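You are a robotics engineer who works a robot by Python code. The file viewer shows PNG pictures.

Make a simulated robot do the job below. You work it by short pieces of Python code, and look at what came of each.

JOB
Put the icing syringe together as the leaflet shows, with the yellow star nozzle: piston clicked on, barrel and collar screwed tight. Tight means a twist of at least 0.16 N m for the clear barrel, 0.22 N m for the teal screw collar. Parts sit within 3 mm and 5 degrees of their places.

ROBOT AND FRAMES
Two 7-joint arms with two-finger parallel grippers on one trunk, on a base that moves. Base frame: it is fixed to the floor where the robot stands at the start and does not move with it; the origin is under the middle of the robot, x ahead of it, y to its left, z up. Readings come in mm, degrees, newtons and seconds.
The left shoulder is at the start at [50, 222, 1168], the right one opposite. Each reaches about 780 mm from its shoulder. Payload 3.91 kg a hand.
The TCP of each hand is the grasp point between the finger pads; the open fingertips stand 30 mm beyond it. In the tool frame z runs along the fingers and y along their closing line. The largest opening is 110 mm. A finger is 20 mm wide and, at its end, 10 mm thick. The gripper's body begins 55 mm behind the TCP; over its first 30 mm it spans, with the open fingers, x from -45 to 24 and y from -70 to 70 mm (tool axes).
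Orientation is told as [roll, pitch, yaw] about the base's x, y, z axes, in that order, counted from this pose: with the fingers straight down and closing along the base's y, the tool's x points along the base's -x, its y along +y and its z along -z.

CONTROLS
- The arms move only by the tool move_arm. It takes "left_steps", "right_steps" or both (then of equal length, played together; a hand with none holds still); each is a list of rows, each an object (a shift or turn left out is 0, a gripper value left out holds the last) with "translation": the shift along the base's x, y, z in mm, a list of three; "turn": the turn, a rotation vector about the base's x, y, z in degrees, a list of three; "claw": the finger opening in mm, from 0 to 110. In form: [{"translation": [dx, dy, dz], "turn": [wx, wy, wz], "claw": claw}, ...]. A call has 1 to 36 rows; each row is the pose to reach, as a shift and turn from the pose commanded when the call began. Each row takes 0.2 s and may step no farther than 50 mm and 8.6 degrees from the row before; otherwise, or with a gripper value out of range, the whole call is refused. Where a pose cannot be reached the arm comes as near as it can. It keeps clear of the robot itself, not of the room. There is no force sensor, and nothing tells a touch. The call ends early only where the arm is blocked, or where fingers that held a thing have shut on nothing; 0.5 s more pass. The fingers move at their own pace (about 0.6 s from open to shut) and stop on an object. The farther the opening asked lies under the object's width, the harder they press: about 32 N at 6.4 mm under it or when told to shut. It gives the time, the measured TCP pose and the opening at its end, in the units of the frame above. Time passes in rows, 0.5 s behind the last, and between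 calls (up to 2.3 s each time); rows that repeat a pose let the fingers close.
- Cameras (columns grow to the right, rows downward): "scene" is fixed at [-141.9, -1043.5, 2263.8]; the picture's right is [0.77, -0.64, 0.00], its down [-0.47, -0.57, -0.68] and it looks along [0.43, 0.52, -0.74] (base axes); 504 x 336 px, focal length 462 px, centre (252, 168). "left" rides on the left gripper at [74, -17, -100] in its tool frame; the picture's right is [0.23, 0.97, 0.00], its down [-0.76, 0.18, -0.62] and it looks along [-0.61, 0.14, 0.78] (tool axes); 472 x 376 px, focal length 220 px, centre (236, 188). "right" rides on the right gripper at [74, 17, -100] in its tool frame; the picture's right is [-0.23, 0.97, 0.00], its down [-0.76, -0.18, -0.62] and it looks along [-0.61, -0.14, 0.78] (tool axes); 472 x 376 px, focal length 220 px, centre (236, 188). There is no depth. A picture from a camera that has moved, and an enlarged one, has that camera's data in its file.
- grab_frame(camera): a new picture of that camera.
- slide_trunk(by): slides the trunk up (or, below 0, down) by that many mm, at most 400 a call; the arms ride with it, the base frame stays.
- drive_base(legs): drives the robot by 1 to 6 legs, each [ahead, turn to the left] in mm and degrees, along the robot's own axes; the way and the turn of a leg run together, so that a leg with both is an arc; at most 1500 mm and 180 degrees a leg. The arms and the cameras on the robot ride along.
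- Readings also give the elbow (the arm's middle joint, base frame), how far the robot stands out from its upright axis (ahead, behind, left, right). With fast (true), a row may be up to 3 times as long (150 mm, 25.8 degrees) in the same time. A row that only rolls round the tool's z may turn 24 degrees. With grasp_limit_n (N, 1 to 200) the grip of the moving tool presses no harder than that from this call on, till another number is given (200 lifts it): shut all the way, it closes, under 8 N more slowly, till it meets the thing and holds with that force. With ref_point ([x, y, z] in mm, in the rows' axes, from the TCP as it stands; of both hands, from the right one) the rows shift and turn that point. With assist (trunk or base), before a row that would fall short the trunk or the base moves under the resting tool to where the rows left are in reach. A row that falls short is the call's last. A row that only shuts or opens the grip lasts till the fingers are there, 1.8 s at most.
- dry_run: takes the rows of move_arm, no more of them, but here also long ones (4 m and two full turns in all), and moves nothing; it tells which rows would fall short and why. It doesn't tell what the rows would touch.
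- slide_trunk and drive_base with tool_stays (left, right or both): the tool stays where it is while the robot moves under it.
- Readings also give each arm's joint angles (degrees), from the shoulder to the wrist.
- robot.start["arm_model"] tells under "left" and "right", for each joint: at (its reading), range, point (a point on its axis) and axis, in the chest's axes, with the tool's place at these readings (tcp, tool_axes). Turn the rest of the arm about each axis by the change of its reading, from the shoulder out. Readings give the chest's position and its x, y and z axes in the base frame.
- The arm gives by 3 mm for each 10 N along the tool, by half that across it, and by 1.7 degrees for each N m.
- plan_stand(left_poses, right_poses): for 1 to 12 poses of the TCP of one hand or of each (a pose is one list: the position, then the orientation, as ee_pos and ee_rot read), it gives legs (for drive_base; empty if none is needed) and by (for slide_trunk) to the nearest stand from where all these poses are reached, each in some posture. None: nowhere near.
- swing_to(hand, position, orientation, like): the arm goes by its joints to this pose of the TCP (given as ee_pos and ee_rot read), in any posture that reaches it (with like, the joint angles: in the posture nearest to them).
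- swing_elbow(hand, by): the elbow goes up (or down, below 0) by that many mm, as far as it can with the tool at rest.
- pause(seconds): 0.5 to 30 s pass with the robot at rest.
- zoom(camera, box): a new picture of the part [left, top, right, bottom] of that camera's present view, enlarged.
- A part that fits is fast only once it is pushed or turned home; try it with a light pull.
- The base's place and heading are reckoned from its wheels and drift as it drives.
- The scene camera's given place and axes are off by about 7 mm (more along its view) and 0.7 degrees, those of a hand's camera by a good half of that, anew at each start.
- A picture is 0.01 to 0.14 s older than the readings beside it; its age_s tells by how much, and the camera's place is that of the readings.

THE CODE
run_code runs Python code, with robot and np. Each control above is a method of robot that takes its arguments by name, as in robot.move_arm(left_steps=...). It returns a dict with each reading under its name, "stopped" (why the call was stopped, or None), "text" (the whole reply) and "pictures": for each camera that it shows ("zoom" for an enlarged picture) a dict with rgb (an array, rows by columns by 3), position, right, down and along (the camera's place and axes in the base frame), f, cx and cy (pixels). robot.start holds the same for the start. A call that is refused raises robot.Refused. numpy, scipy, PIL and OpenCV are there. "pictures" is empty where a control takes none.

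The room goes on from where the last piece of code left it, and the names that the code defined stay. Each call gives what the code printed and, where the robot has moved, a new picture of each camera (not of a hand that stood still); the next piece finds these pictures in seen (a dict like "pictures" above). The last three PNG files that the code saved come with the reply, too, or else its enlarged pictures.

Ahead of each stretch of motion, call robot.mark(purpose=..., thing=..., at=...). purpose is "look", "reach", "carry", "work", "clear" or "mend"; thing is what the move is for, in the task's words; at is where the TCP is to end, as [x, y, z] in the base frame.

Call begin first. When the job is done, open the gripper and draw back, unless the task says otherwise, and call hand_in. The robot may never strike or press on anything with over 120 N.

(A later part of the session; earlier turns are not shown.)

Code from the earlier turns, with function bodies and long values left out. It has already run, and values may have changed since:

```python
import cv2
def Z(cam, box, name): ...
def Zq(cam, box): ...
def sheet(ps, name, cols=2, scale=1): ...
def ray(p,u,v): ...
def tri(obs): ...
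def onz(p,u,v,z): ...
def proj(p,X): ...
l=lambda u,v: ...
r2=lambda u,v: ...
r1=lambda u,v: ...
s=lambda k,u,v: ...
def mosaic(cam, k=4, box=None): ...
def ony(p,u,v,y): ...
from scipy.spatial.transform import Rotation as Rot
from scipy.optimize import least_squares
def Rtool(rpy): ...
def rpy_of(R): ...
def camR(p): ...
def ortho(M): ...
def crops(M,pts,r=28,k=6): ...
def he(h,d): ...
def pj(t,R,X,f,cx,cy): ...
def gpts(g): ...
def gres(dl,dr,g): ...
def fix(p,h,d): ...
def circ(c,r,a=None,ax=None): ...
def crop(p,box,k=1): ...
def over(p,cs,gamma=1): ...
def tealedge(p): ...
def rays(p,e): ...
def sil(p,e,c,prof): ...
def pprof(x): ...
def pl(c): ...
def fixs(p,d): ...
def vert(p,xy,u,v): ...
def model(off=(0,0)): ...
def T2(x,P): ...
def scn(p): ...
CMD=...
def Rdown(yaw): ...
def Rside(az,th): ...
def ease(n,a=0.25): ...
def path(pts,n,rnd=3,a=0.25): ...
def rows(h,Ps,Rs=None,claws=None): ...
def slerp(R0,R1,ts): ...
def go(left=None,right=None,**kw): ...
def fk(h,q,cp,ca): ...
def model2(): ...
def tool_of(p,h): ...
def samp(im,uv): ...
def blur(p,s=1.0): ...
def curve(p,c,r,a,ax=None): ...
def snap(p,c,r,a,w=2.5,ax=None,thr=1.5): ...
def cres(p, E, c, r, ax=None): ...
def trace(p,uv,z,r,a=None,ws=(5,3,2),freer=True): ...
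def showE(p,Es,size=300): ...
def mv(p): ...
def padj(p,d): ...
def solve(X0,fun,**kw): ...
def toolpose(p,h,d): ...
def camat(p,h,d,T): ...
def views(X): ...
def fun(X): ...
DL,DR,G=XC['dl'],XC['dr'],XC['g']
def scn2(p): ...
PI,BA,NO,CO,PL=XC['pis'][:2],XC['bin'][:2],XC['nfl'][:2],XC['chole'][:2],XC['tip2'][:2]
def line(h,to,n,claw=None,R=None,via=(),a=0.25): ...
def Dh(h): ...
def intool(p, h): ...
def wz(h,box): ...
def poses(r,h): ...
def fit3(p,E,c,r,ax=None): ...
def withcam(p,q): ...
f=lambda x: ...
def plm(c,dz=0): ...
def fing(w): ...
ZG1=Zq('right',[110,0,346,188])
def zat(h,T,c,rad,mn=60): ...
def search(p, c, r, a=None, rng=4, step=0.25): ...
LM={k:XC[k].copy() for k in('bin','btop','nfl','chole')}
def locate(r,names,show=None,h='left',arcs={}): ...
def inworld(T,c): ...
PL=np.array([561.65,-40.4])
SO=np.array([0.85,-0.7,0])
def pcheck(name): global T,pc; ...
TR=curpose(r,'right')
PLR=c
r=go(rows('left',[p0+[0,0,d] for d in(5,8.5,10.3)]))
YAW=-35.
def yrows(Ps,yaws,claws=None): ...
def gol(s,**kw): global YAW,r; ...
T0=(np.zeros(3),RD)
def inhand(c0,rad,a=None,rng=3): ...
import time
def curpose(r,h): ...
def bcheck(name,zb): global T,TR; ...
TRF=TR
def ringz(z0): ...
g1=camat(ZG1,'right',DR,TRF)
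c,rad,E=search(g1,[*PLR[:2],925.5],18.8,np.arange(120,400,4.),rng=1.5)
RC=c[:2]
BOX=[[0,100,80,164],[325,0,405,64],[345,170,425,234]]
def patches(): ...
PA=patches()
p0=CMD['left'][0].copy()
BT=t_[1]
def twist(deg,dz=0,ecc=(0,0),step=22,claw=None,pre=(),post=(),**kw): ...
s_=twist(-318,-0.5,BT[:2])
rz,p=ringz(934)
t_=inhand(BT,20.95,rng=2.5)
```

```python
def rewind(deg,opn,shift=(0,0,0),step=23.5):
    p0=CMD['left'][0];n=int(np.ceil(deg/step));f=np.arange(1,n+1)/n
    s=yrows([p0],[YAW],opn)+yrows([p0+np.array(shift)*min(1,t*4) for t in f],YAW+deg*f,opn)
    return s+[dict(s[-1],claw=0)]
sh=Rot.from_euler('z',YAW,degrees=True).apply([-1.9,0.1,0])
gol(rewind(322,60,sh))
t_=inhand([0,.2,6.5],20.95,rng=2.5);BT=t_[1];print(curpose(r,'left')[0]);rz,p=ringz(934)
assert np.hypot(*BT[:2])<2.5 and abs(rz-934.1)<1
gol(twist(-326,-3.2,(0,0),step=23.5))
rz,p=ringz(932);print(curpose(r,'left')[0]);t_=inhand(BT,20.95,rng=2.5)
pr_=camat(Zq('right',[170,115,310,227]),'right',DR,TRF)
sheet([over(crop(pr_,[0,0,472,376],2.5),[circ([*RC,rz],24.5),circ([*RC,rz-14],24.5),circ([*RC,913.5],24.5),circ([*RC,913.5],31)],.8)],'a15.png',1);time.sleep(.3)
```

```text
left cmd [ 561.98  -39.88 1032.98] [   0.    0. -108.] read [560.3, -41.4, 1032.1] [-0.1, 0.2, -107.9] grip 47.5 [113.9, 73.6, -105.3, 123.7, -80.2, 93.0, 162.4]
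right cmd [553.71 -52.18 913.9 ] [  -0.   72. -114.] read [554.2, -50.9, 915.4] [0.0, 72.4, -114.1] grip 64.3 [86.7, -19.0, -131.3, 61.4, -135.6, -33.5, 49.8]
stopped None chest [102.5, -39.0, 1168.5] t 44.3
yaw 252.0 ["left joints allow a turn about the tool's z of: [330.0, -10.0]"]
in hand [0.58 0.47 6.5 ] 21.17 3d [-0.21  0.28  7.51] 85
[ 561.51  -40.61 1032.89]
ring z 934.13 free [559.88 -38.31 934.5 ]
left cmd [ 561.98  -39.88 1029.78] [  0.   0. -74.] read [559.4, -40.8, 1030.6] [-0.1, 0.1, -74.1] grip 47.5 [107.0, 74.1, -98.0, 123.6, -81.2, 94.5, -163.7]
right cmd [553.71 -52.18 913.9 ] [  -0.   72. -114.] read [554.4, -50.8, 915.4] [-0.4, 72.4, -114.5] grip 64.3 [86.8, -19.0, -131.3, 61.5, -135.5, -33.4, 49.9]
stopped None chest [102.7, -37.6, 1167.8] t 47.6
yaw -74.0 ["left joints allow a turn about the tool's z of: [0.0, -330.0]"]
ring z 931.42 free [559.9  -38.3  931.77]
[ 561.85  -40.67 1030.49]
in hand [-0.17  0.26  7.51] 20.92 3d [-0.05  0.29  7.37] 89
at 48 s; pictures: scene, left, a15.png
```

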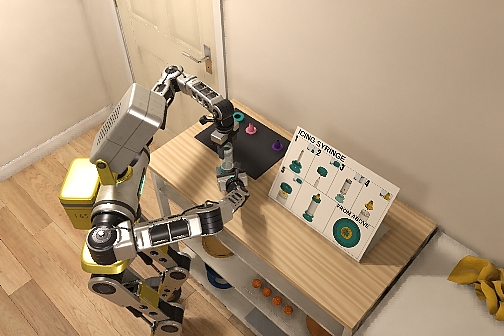

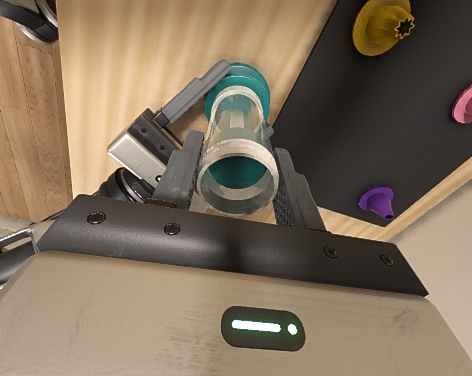

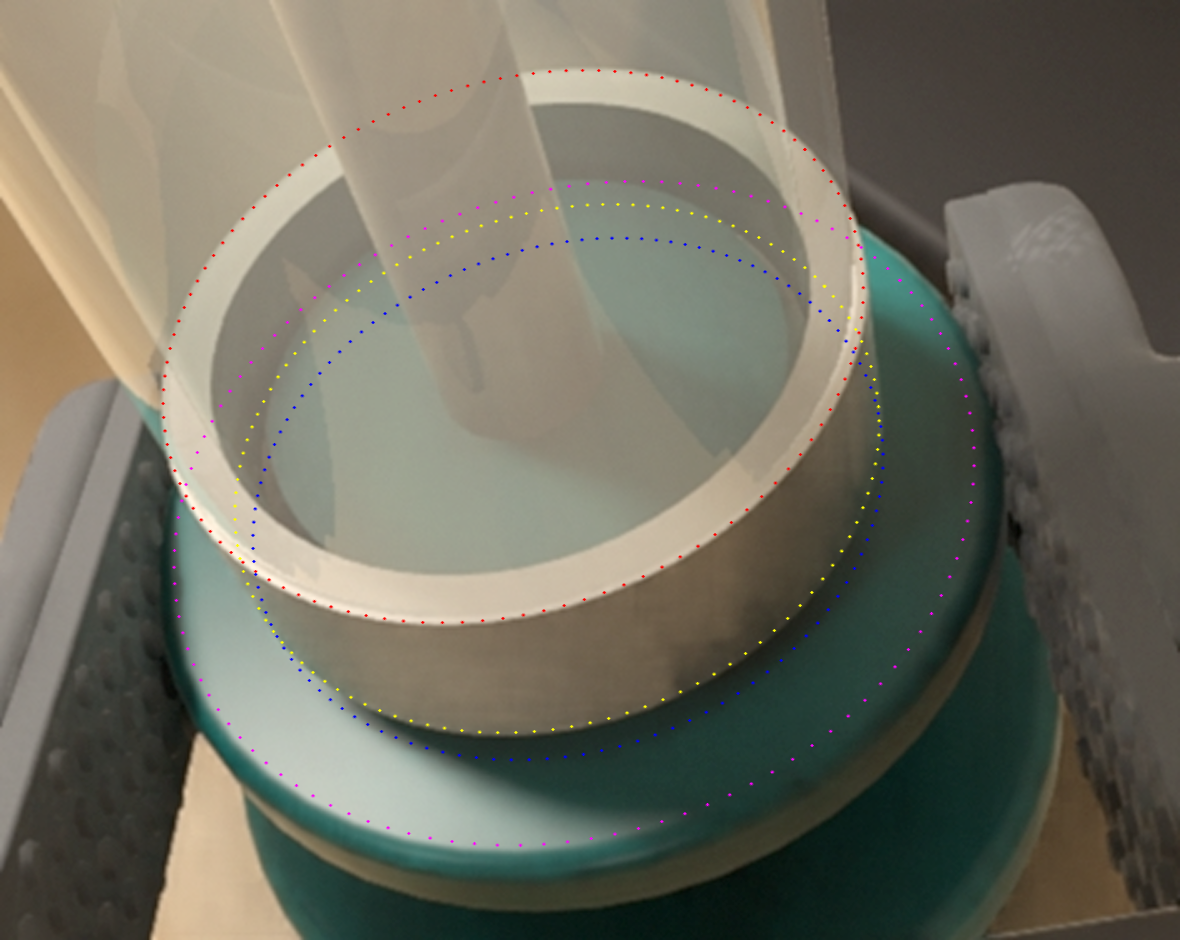

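```python
def shift2(a,b,box):
    g=lambda p:cv2.GaussianBlur(p['rgb'].astype(np.float32).mean(2),(0,0),1.5)
    def gm(i):
        m=np.hypot(cv2.Sobel(i,cv2.CV_32F,1,0),cv2.Sobel(i,cv2.CV_32F,0,1));return m
    A,B=gm(g(a)),gm(g(b));x0,y0,x1,y1=box;R=cv2.matchTemplate(B,A[y0:y1,x0:x1],cv2.TM_CCOEFF_NORMED);j,i=np.unravel_index(R.argmax(),R.shape)
    j=min(max(j,1),R.shape[0]-2);i=min(max(i,1),R.shape[1]-2);s=lambda m,c,p:.5*(m-p)/(m-2*c+p)
    return np.array([i+s(*R[j,i-1:i+2])-x0,j+s(*R[j-1:j+2,i])-y0]),R.max()
def rtwist(PA):
    PB=patches();out=[]
    for k,(box,uv,z) in enumerate([((45,150,150,260),(84,198),876),((45,30,340,185),(190,100),890)]):
        d,q=shift2(PA[k],PB[k],box);a=onz(PA[k],*uv,z)[:2]-RC;b=onz(PB[k],*(np.array(uv)+d),z)[:2]-RC
        out.append((round(float(-np.degrees(np.arctan2(b[1],b[0])-np.arctan2(a[1],a[0]))),3),round(float(np.linalg.norm(b)-np.linalg.norm(a)),2),round(float(q),2)))
    print('right hand twist (deg, radial, match)',out)
rtwist(PA)
gol(rewind(326,60))
t_=inhand([0,.2,8],20.95,rng=2.5);BT=t_[1];rz,p=ringz(932);rtwist(PA);PA3=patches()
assert np.hypot(*BT[:2])<2.5 and abs(rz-931.4)<1
gol(twist(-326,-2.4,(0,0),step=23.5))
rz,p=ringz(930);Tc=curpose(r,'left');print(Tc[0],rpy_of(Tc[1]));t_=inhand(BT,20.95,rng=2.5);rtwist(PA3)
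pr_=camat(Zq('right',[170,115,310,227]),'right',DR,TRF)
sheet([over(crop(pr_,[0,0,472,376],2.5),[circ([*RC,rz],24.5)],.8)],'a16.png',1);time.sleep(.3)
```

```text
right hand twist (deg, radial, match) [(-0.224, -2.73, 0.98), (-0.211, 0.55, 0.98)]
left cmd [ 561.98  -39.88 1029.78] [   0.    0. -108.] read [560.9, -40.2, 1028.1] [0.1, 0.2, -107.7] grip 47.5 [113.0, 73.8, -105.0, 123.8, -80.9, 92.7, 162.4]
right cmd [553.71 -52.18 913.9 ] [  -0.   72. -114.] read [554.4, -51.0, 915.5] [-0.3, 72.4, -114.4] grip 64.3 [86.7, -19.0, -131.4, 61.4, -135.6, -33.5, 49.9]
stopped None chest [102.8, -37.6, 1168.3] t 52.3
yaw 252.0 ["left joints allow a turn about the tool's z of: [330.0, -10.0]"]
in hand [0.92 0.49 8.  ] 21.12 3d [0.31 0.34 8.77] 84
ring z 931.38 free [559.89 -38.34 931.78]
right hand twist (deg, radial, match) [(-0.151, -2.62, 0.99), (-0.158, 0.09, 0.98)]
left cmd [ 561.98  -39.88 1027.38] [  0.   0. -74.] read [561.3, -40.9, 1025.9] [-0.2, 0.1, -74.3] grip 47.5 [105.7, 74.3, -97.5, 123.8, -82.0, 94.1, -164.1]
right cmd [553.71 -52.18 913.9 ] [  -0.   72. -114.] read [554.8, -52.2, 916.0] [-0.7, 72.3, -114.6] grip 64.3 [86.6, -19.1, -131.4, 61.3, -135.5, -33.5, 49.9]
stopped None chest [102.2, -39.1, 1168.2] t 55.6
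yaw -74.0 ["left joints allow a turn about the tool's z of: [0.0, -330.0]"]
ring z 928.69 free [559.92 -38.27 929.02]
[ 562.44  -40.73 1026.04] [ -0.2    0.13 -74.38]
in hand [0.32 0.27 8.77] 20.92 3d [0.45 0.3  8.61] 88
right hand twist (deg, radial, match) [(-0.114, -1.06, 0.98), (-0.124, 0.28, 0.98)]
at 56 s; pictures: scene, left, a16.png
```

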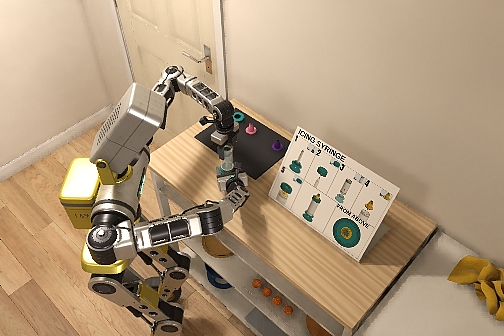

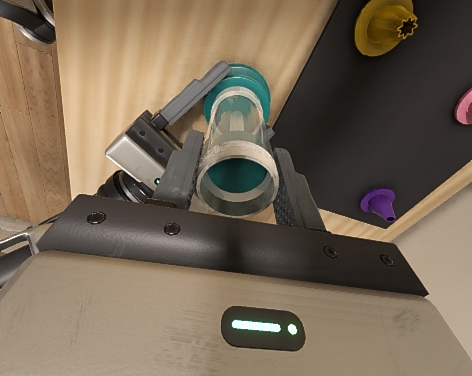

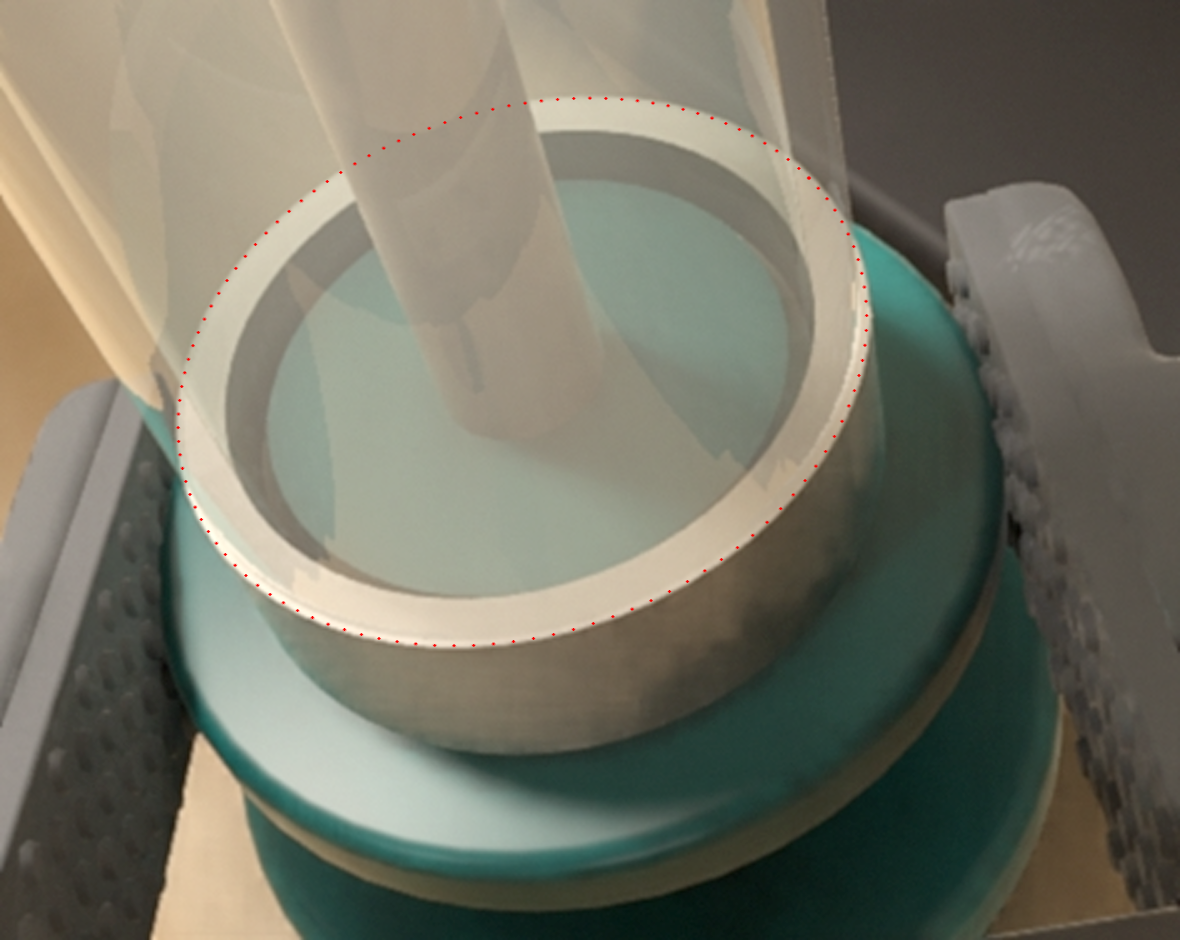

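```python
gol(rewind(210,60))
t_=inhand([0,.2,8.5],20.95,rng=2.5);BT=t_[1];rz0,p=ringz(929);PA4=patches();print(rpy_of(curpose(r,'left')[1]))
assert np.hypot(*BT[:2])<2.5
for k in range(3):
    gol(twist(-66,-0.2,(0,0),step=22))
    rz,p=ringz(929);Tc=curpose(r,'left');print(Tc[0],rpy_of(Tc[1]));rtwist(PA4)
    adv=rz0-rz;rz0=rz
    if adv<0.42:break
pr_=camat(Zq('right',[170,115,310,227]),'right',DR,TRF)
sheet([crop(pr_,[0,0,472,376],2)],'a17.png',1);time.sleep(.3)
```

```text
left cmd [ 561.98  -39.88 1027.38] [  0.   0. 136.] read [560.0, -41.3, 1025.9] [-0.1, -0.2, 136.1] grip 47.4 [110.8, 73.8, -103.0, 123.7, -81.2, 92.8, 46.4]
right cmd [553.71 -52.18 913.9 ] [  -0.   72. -114.] read [554.6, -52.3, 915.9] [-0.2, 72.5, -114.2] grip 64.3 [86.6, -19.0, -131.4, 61.3, -135.6, -33.6, 49.8]
stopped None chest [102.1, -39.1, 1167.8] t 59.3
yaw 136.0 ["left joints allow a turn about the tool's z of: [210.0, -120.0]"]
in hand [-0.82  0.12  8.5 ] 20.75 3d [-0.09  0.29  7.57] 87
ring z 928.69 free [559.91 -38.26 929.01]
[ -0.03  -0.21 136.14]
left cmd [ 561.98  -39.88 1027.18] [ 0.  0. 70.] read [559.5, -40.7, 1026.7] [0.0, 0.3, 69.8] grip 47.4 [110.5, 74.3, -102.6, 124.0, -81.4, 92.6, -20.0]
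right cmd [553.71 -52.18 913.9 ] [  -0.   72. -114.] read [554.6, -52.0, 916.0] [0.1, 72.2, -114.0] grip 64.3 [86.8, -19.1, -131.3, 61.5, -135.5, -33.3, 49.8]
stopped None chest [102.8, -38.5, 1167.3] t 60.3
yaw 70.0 ["left joints allow a turn about the tool's z of: [150.0, -190.0]"]
ring z 928.16 free [559.92 -38.26 928.47]
[ 562.05  -40.22 1026.51] [-0.02  0.26 69.87]
right hand twist (deg, radial, match) [(-0.028, 0.77, 0.99), (-0.096, 1.12, 0.98)]
left cmd [ 561.98  -39.88 1026.98] [0. 0. 4.] read [559.5, -41.1, 1026.5] [-0.1, 0.0, 4.2] grip 47.3 [105.9, 74.2, -97.6, 123.9, -82.0, 94.0, -85.3]
right cmd [553.71 -52.18 913.9 ] [  -0.   72. -114.] read [554.7, -52.3, 915.9] [0.1, 72.4, -114.3] grip 64.3 [86.6, -18.8, -131.1, 61.7, -135.4, -33.0, 49.4]
stopped None chest [102.9, -38.3, 1167.3] t 61.5
yaw 4.0 ["left joints allow a turn about the tool's z of: [80.0, -250.0]"]
ring z 927.8 free [559.92 -38.3  928.16]
[ 562.19  -41.07 1026.49] [-0.01  0.06  4.21]
right hand twist (deg, radial, match) [(-0.323, 0.63, 0.98), (-0.373, 0.05, 0.99)]
at 62 s; pictures: scene, left, a17.png
```

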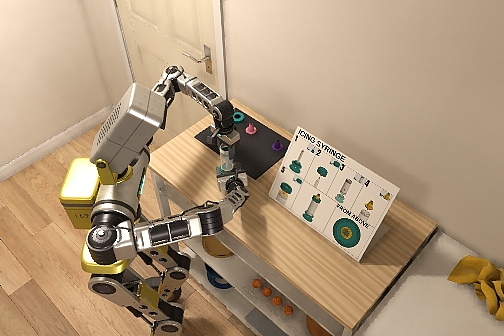

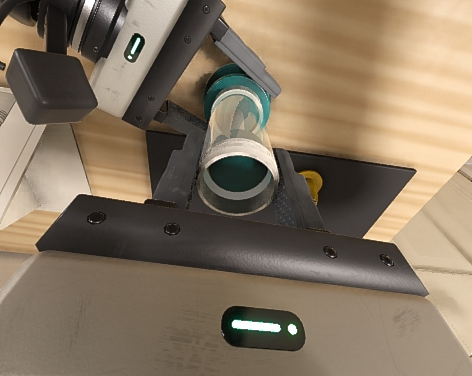

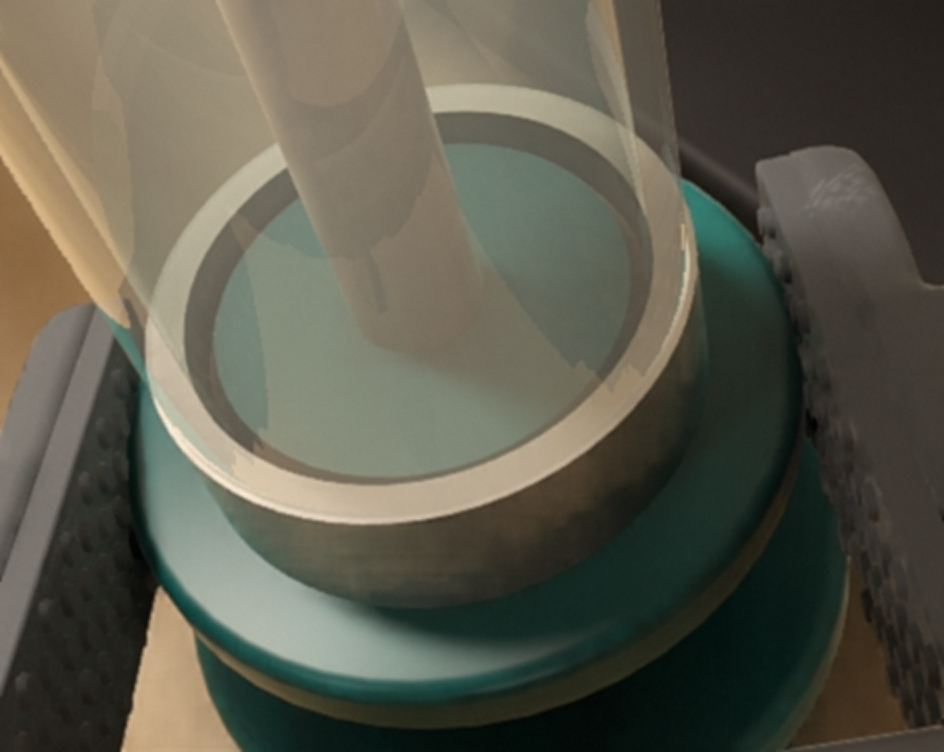

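```python
s_=twist(-20,0,(0,0),step=7,claw=0)
gol(s_,grasp_limit_n=16)
rz,p=ringz(929);Tc=curpose(r,'left');print(Tc[0],rpy_of(Tc[1]));rtwist(PA4)
t_=inhand(BT,20.95,rng=2.5);BT=t_[1];print('barrel top',inworld(Tc,BT))
pn=zat('scene',None,[*NO,900],35,42);c,rad,E=search(pn,LM['nfl'][:3],23.42);print('nozzle',c-LM['nfl'][:3])
sheet([crop(pn,[0,0,504,336],1.6),crop(Zq('right',[325,0,385,48]),[0,0,472,376],1.6)],'a18.png');time.sleep(.3)
```

```text
left cmd [ 561.98  -39.88 1026.98] [  0.   0. -16.] read [558.1, -40.0, 1025.7] [0.0, 0.1, -15.6] grip 47.5 [108.2, 74.1, -100.0, 124.0, -81.7, 93.5, -105.1]
right cmd [553.71 -52.18 913.9 ] [  -0.   72. -114.] read [554.6, -52.2, 915.8] [0.0, 72.3, -114.6] grip 64.3 [86.7, -18.6, -130.8, 62.2, -135.2, -32.4, 49.2]
stopped None chest [102.6, -38.6, 1168.1] t 62.5
yaw -16.0 ["left joints allow a turn about the tool's z of: [60.0, -270.0]"]
ring z 927.77 free [559.89 -38.34 928.2 ]
[ 561.    -40.74 1026.67] [  0.03  -0.   -15.64]
right hand twist (deg, radial, match) [(-0.671, 1.16, 0.99), (-0.777, 0.77, 0.96)]
in hand [-0.24  0.28  7.57] 20.85 3d [0.13 0.37 7.11] 88
barrel top [ 561.22  -40.43 1033.77]
nozzle [1.22 2.13 0.  ]
at 62 s; pictures: scene, left, a18.png
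```

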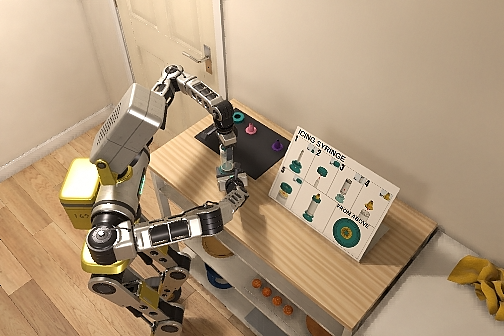

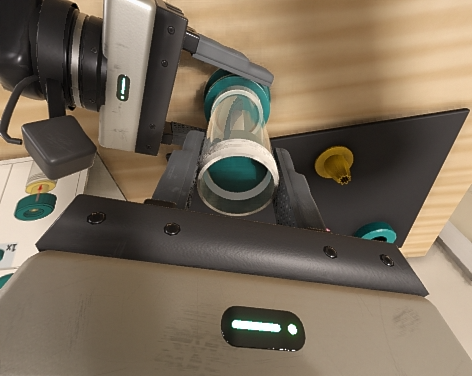

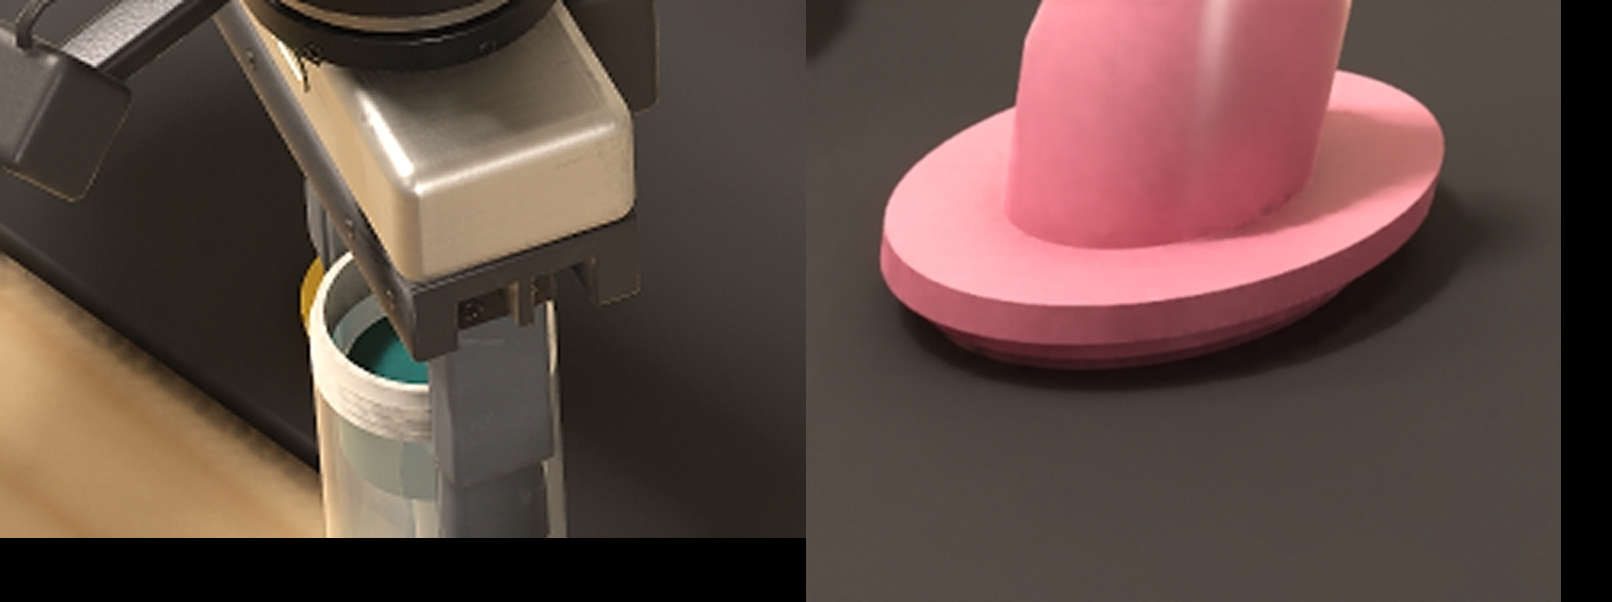

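```python
p0=CMD['left'][0].copy();n=12
Ps=path([p0,p0+[0,0,85],[*NO,1105],[*NO,966]],n);ys=YAW+26*ease(n)
print([(round(np.hypot(*(p[:2]-PL))),round(p[2]-30)) for p in Ps])
robot.mark(purpose='reach',thing='yellow star nozzle',at=[*map(float,NO),924.])
gol(yrows([p0],[YAW],66)+yrows(Ps,ys,[66]*7+[46]*5))
T,ims=locate(r,['nfl']);pn=zat('left',T,[*NO,900],32)
sheet([over(crop(pn,[0,0,472,376],2),[circ([*NO,891.5],23.42),circ([*NO,891.5],12.5),circ([*NO,904],12.5),circ([*NO,927],7)])],'a19.png',1);time.sleep(.3)
```

```text
[(1, 1007), (1, 1028), (7, 1059), (33, 1076), (66, 1079), (98, 1075), (126, 1060), (141, 1031), (145, 999), (145, 967), (145, 946), (145, 936)]
left cmd [639.23  81.97 966.  ] [ 0.  0. 10.] read [634.2, 81.5, 967.4] [0.1, 0.0, 10.0] grip 45.4 [98.9, 94.3, -100.5, 114.7, -91.3, 88.7, -108.8]
right cmd [553.71 -52.18 913.9 ] [  -0.   72. -114.] read [554.3, -52.3, 915.8] [0.0, 72.3, -113.8] grip 64.3 [86.9, -18.9, -131.3, 61.6, -135.6, -33.3, 49.7]
stopped None chest [102.8, -38.7, 1168.1] t 65.8
yaw 10.0 ["left joints allow a turn about the tool's z of: [60.0, -280.0]"]
  nfl [-0.47 -0.44  0.  ] 0.06 81
read [636.71  81.11 967.54] seen [637.32  81.61 967.19] [-0.   -0.03  9.95] cmd [639.23  81.97 966.  ] cost 0.8
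at 66 s; pictures: scene, left, a19.png
```

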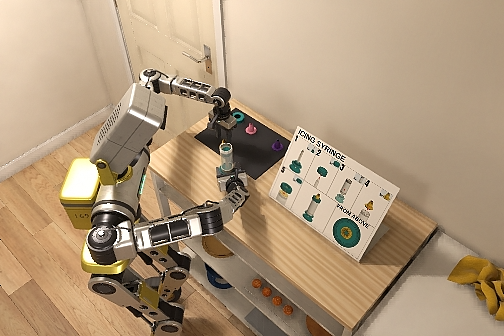

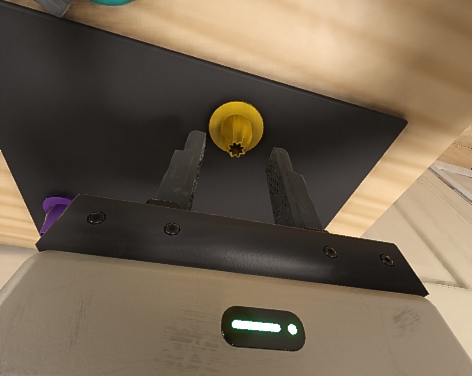

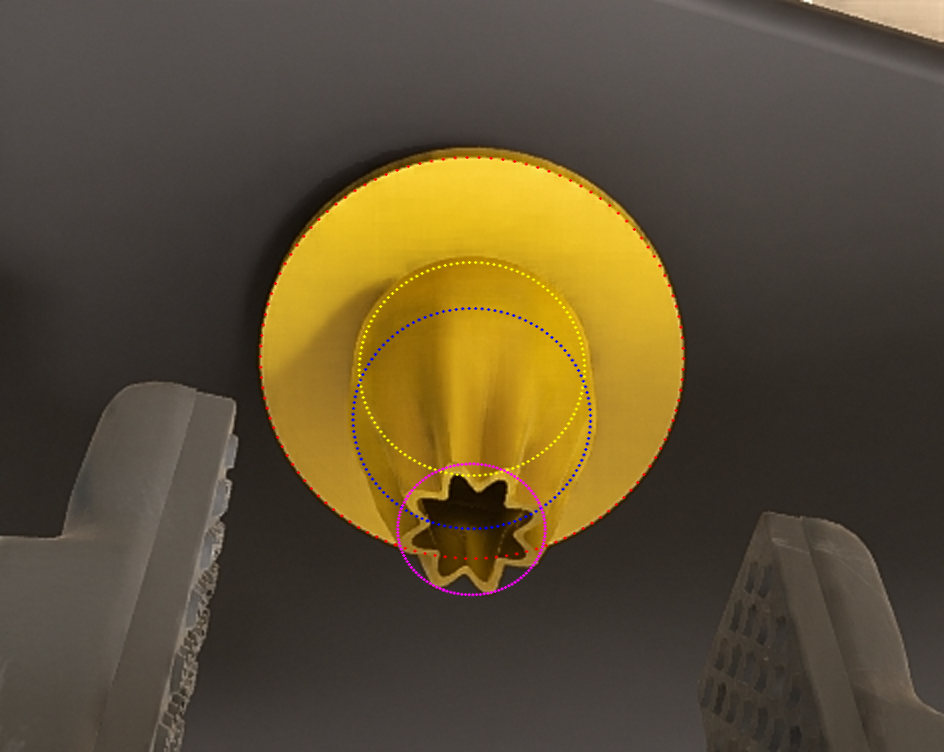

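```python
CMD['left'][0]=0.7*T[0]+0.3*CMD['left'][0]
s_=line('left',[*NO,923.3],4)
gol(s_+[dict(s_[-1],claw=0)])
print(curpose(r,'left')[0]);n_=inhand([0,.2,-32],23.42,np.r_[np.arange(125,250,3.),np.arange(-50,-25,3.),np.arange(45,70,3.)]);NH=n_[1]
zt=zat('left',T0,[0,0,-20],32);sheet([over(crop(zt,[0,0,472,376],2),[circ(NH,23.42),circ(NH,13),circ(NH+[0,0,35.5],7)])],'a20.png',1);time.sleep(.3)
```

```text
left cmd [639.23  81.97 923.3 ] [ 0.  0. 10.] read [638.6, 81.1, 923.6] [-0.2, -0.3, 10.0] grip 41.2 [93.5, 93.0, -104.2, 112.9, -94.4, 79.9, -108.9]
right cmd [553.71 -52.18 913.9 ] [  -0.   72. -114.] read [553.7, -51.3, 916.2] [0.1, 72.3, -113.7] grip 64.3 [86.8, -19.0, -131.3, 61.6, -135.6, -33.4, 49.7]
stopped None chest [102.5, -38.9, 1168.1] t 67.6
yaw 10.0 ["left joints allow a turn about the tool's z of: [60.0, -280.0]"]
[640.5   80.72 924.08]
in hand [  0.7   -1.37 -32.  ] 23.44 3d [  0.69  -1.41 -32.07] 27
at 68 s; pictures: scene, left, a20.png
```

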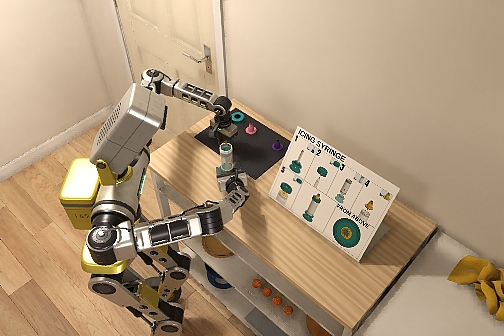

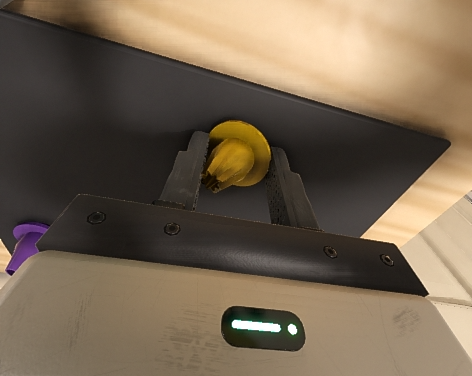

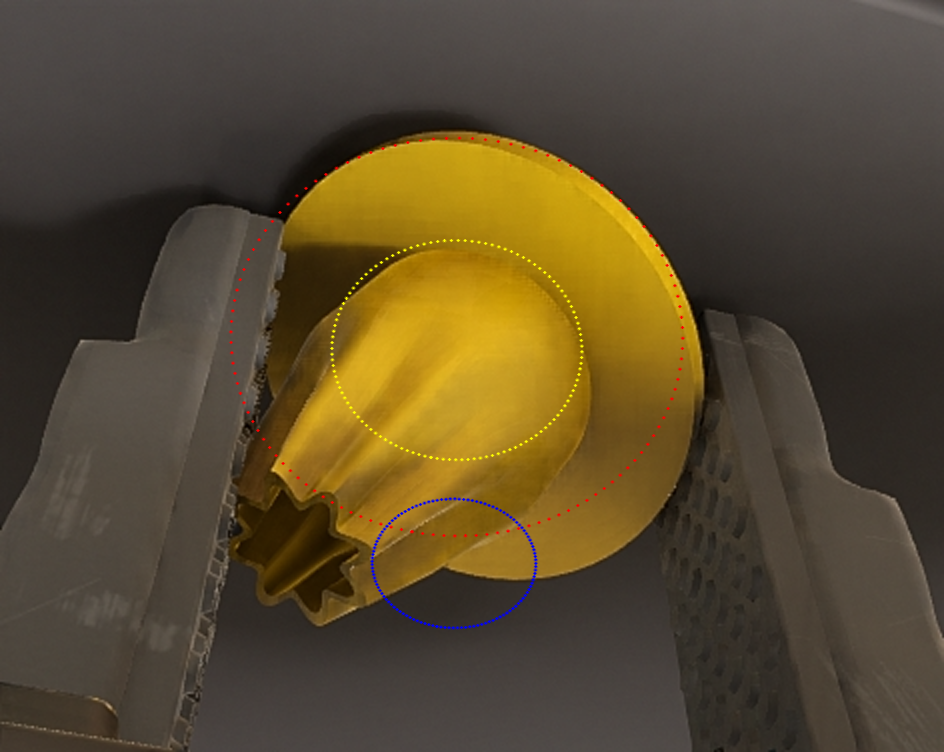

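```python
p0=CMD['left'][0].copy()
robot.mark(purpose='mend',thing='yellow star nozzle',at=[*map(float,NO),926.5])
gol(rows('left',[p0,p0+[0,0,1],p0+[0,0,3]],None,[47,54,54]))
T=curpose(r,'left');print(T[0]);n_=inhand([0,.2,-35],23.42,rng=6);NH=n_[1];print(inworld(T,NH))
zt=zat('left',T0,[0,0,-24],34);sheet([over(crop(zt,[0,0,472,376],2),[circ(NH,23.42),circ(NH,13),circ(NH+[0,0,35.5],7)]),crop(Zq('right',[205,25,305,105]),[0,0,472,376],2)],'a21.png',2);time.sleep(.3)
```

```text
left cmd [639.23  81.97 926.3 ] [ 0.  0. 10.] read [638.4, 80.1, 924.1] [0.0, 0.1, 9.9] grip 54.3 [93.7, 92.8, -103.8, 112.8, -94.1, 80.8, -109.0]
right cmd [553.71 -52.18 913.9 ] [  -0.   72. -114.] read [553.7, -51.3, 916.2] [0.1, 72.3, -113.8] grip 64.3 [86.9, -18.9, -131.3, 61.7, -135.6, -33.4, 49.7]
stopped None chest [102.8, -38.7, 1168.1] t 68.9
yaw 10.0 ["left joints allow a turn about the tool's z of: [60.0, -280.0]"]
[640.81  80.15 925.76]
in hand [ -0.33   1.84 -35.  ] 23.78 3d [ -1.49   1.54 -32.88] 77
[639.03  81.43 892.88]
at 69 s; pictures: scene, left, a21.png
```

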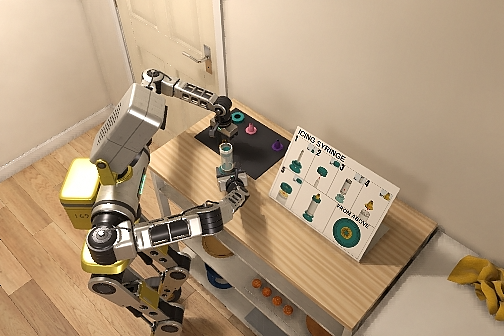

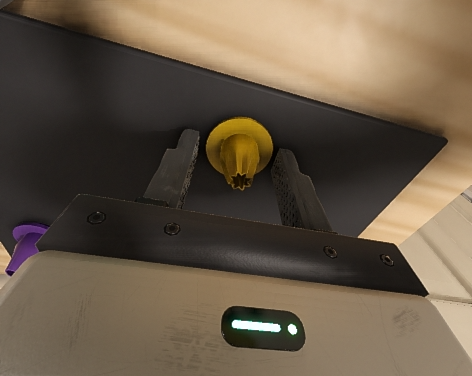

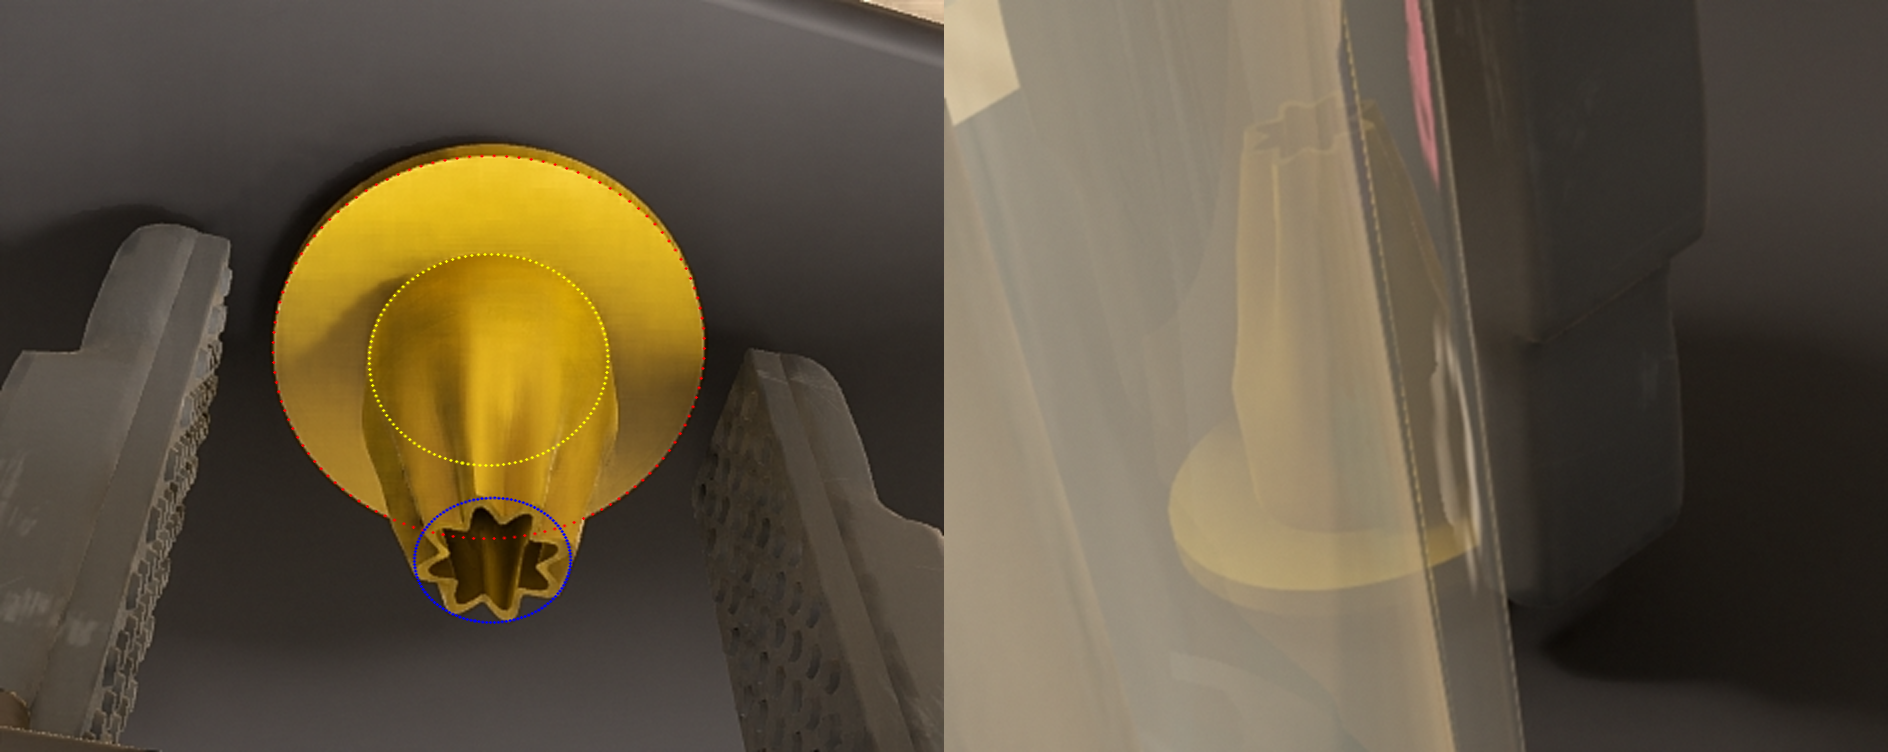

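```python
p0=CMD['left'][0]+Rot.from_euler('z',YAW,degrees=True).apply([-1.5,1.2,2.2])
robot.mark(purpose='reach',thing='yellow star nozzle',at=[*map(float,p0)])
gol(rows('left',[p0,p0,p0],None,[54,50,0]))
T=curpose(r,'left');print(T[0]);NA=np.r_[np.arange(125,250,3.),np.arange(-50,-25,3.),np.arange(45,70,3.)];n_=inhand([0,.2,-35],23.42,NA);NH=n_[1];print(inworld(T,NH))
zt=zat('left',T0,[0,0,-24],34);sheet([over(crop(zt,[0,0,472,376],2),[circ(NH,23.42),circ(NH,13),circ(NH+[0,0,35.5],7)])],'a22.png',1);time.sleep(.3)
```

```text
left cmd [637.55  82.89 928.5 ] [ 0.  0. 10.] read [636.9, 83.3, 926.9] [0.0, -0.1, 10.1] grip 24.9 [93.6, 93.6, -103.4, 113.5, -94.2, 81.1, -109.0]
right cmd [553.71 -52.18 913.9 ] [  -0.   72. -114.] read [553.7, -51.2, 916.2] [0.1, 72.3, -113.7] grip 64.3 [86.9, -18.9, -131.3, 61.6, -135.6, -33.4, 49.7]
stopped None chest [102.8, -38.7, 1168.1] t 70.8
yaw 10.0 ["left joints allow a turn about the tool's z of: [60.0, -280.0]"]
[638.49  83.21 927.52]
in hand [ -2.09   0.04 -35.  ] 23.06 3d [ -0.82   0.35 -37.5 ] 47
[637.67  83.42 890.02]
at 71 s; pictures: scene, left, a22.png
```

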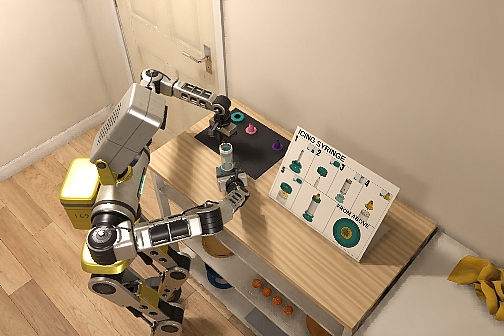

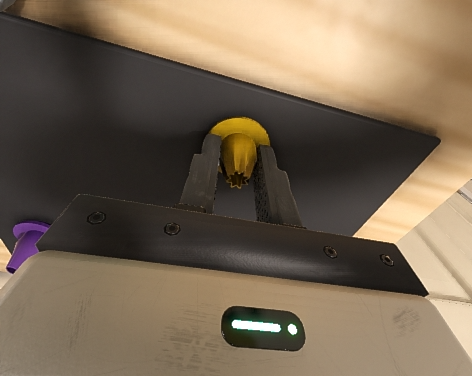

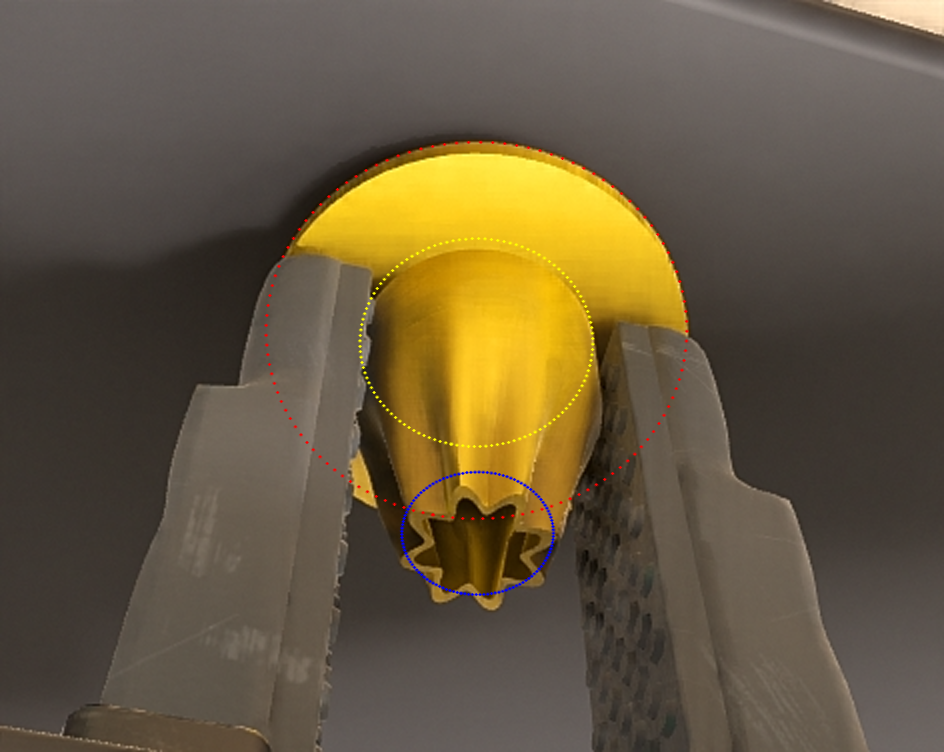

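```python
NH=np.array([-0.7,.35,-37.8]);ZN0=zt;PL=np.array([561.5,-40.5])
CMD['left'][0]=np.array([638.3,82.7,927.6]);p0=CMD['left'][0].copy();n=13
Ps=path([p0,[*p0[:2],1115],[*PL,1128],[*PL,1088]],n);ys=YAW+95*ease(n,.14);print(np.diff(ys).max())
print([(round(np.hypot(*(p[:2]-PL))),round(p[2]-42.3)) for p in Ps])
robot.mark(purpose='carry',thing='yellow star nozzle',at=[*map(float,PL),1072.])
gol(yrows(Ps,ys))
T=curpose(r,'left');nw=inworld(T,NH);print(T[0],nw)
zl=zat('left',T,[*PL,1040],34);ps_=zat('scene',None,[*PL,1040],30,42)
cs=[circ([*PL,1034],20.95),circ([*PL,1034],23.3),circ(nw,23.42)]
sheet([over(crop(zl,[0,0,472,376],2),cs,.8),over(crop(ps_,[0,0,472,336],2),[c+SO for c in cs])],'a23.png');time.sleep(.3)
```

```text
8.052347242921016
[(145, 895), (145, 914), (145, 942), (145, 973), (143, 1004), (135, 1034), (119, 1060), (93, 1075), (62, 1080), (31, 1081), (5, 1073), (0, 1055), (0, 1046)]
left cmd [ 561.5  -40.5 1088. ] [  0.   0. 105.] read [558.8, -42.0, 1086.2] [-0.1, -0.1, 104.9] grip 24.9 [108.1, 71.7, -87.8, 120.5, -75.0, 103.8, 16.3]
right cmd [553.71 -52.18 913.9 ] [  -0.   72. -114.] read [553.7, -51.2, 916.2] [0.1, 72.3, -113.7] grip 64.3 [86.8, -19.0, -131.3, 61.6, -135.6, -33.4, 49.7]
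stopped None chest [102.8, -38.7, 1168.2] t 73.9
yaw 105.0 ["left joints allow a turn about the tool's z of: [190.0, -150.0]"]
[ 560.69  -41.82 1086.72] [ 560.58  -42.5  1048.92]
at 74 s; pictures: scene, left, a23.png
```

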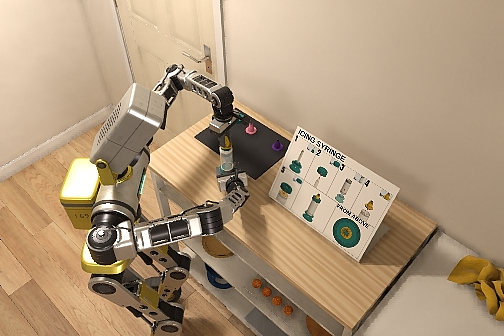

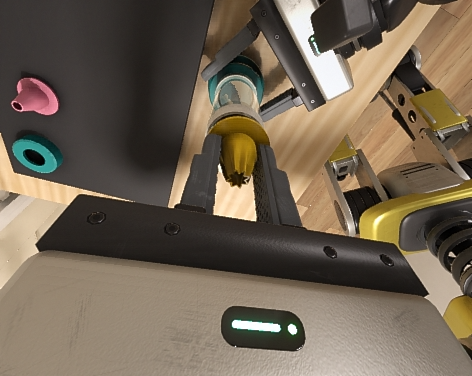

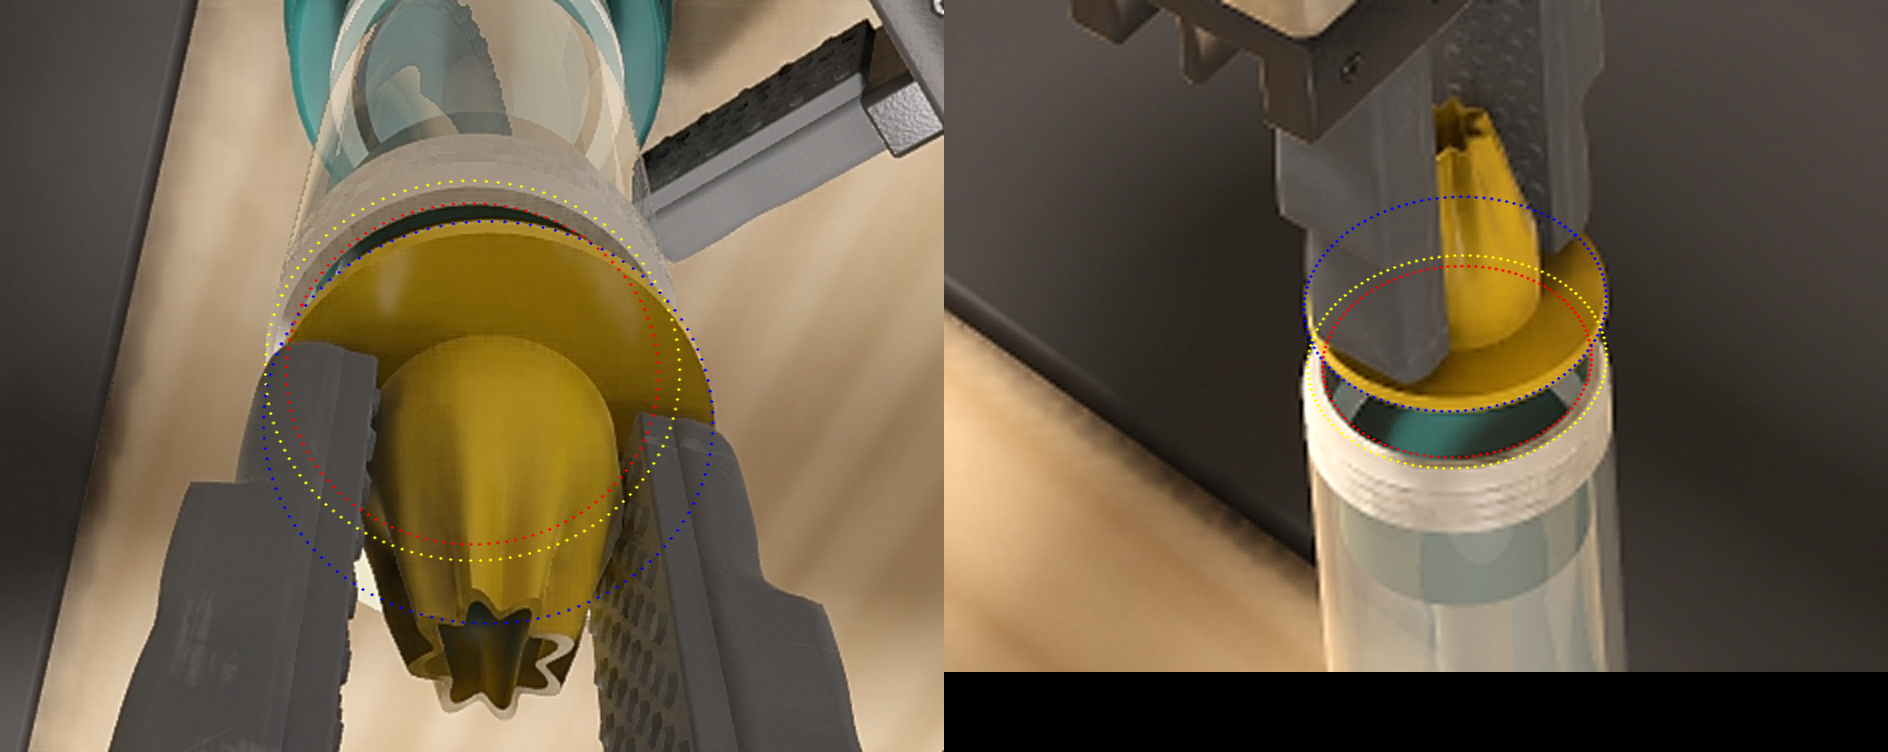

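```python
CMD['left'][0]=0.5*T[0]+0.5*CMD['left'][0];p0=np.array([561.7,-39.8,CMD['left'][0][2]])
gol(rows('left',[p0-[0,0,d] for d in(3,8,12.5,16)]))
T=curpose(r,'left');nw=inworld(T,NH);print(T[0],nw)
zl=zat('left',T,[*PL,1040],34);ps_=zat('scene',None,[*PL,1040],30,42)
cs=[circ([*PL,1034],23.3),circ(nw,23.42)]
sheet([over(crop(zl,[0,0,472,376],2),cs,.8),crop(ps_,[0,0,472,336],2)],'a24.png');time.sleep(.3)
```

```text
left cmd [ 561.7   -39.8  1071.36] [  0.   0. 105.] read [560.1, -40.8, 1070.5] [0.0, -0.1, 104.7] grip 24.9 [106.2, 72.8, -88.6, 121.5, -76.9, 101.9, 15.7]
right cmd [553.71 -52.18 913.9 ] [  -0.   72. -114.] read [553.7, -51.2, 916.2] [0.0, 72.3, -113.8] grip 64.3 [86.8, -19.0, -131.3, 61.6, -135.6, -33.4, 49.7]
stopped None chest [102.8, -38.7, 1168.2] t 75.0
yaw 105.0 ["left joints allow a turn about the tool's z of: [180.0, -150.0]"]
[ 562.03  -40.31 1071.44] [ 561.87  -41.   1033.64]
at 75 s; pictures: scene, left, a24.png
```

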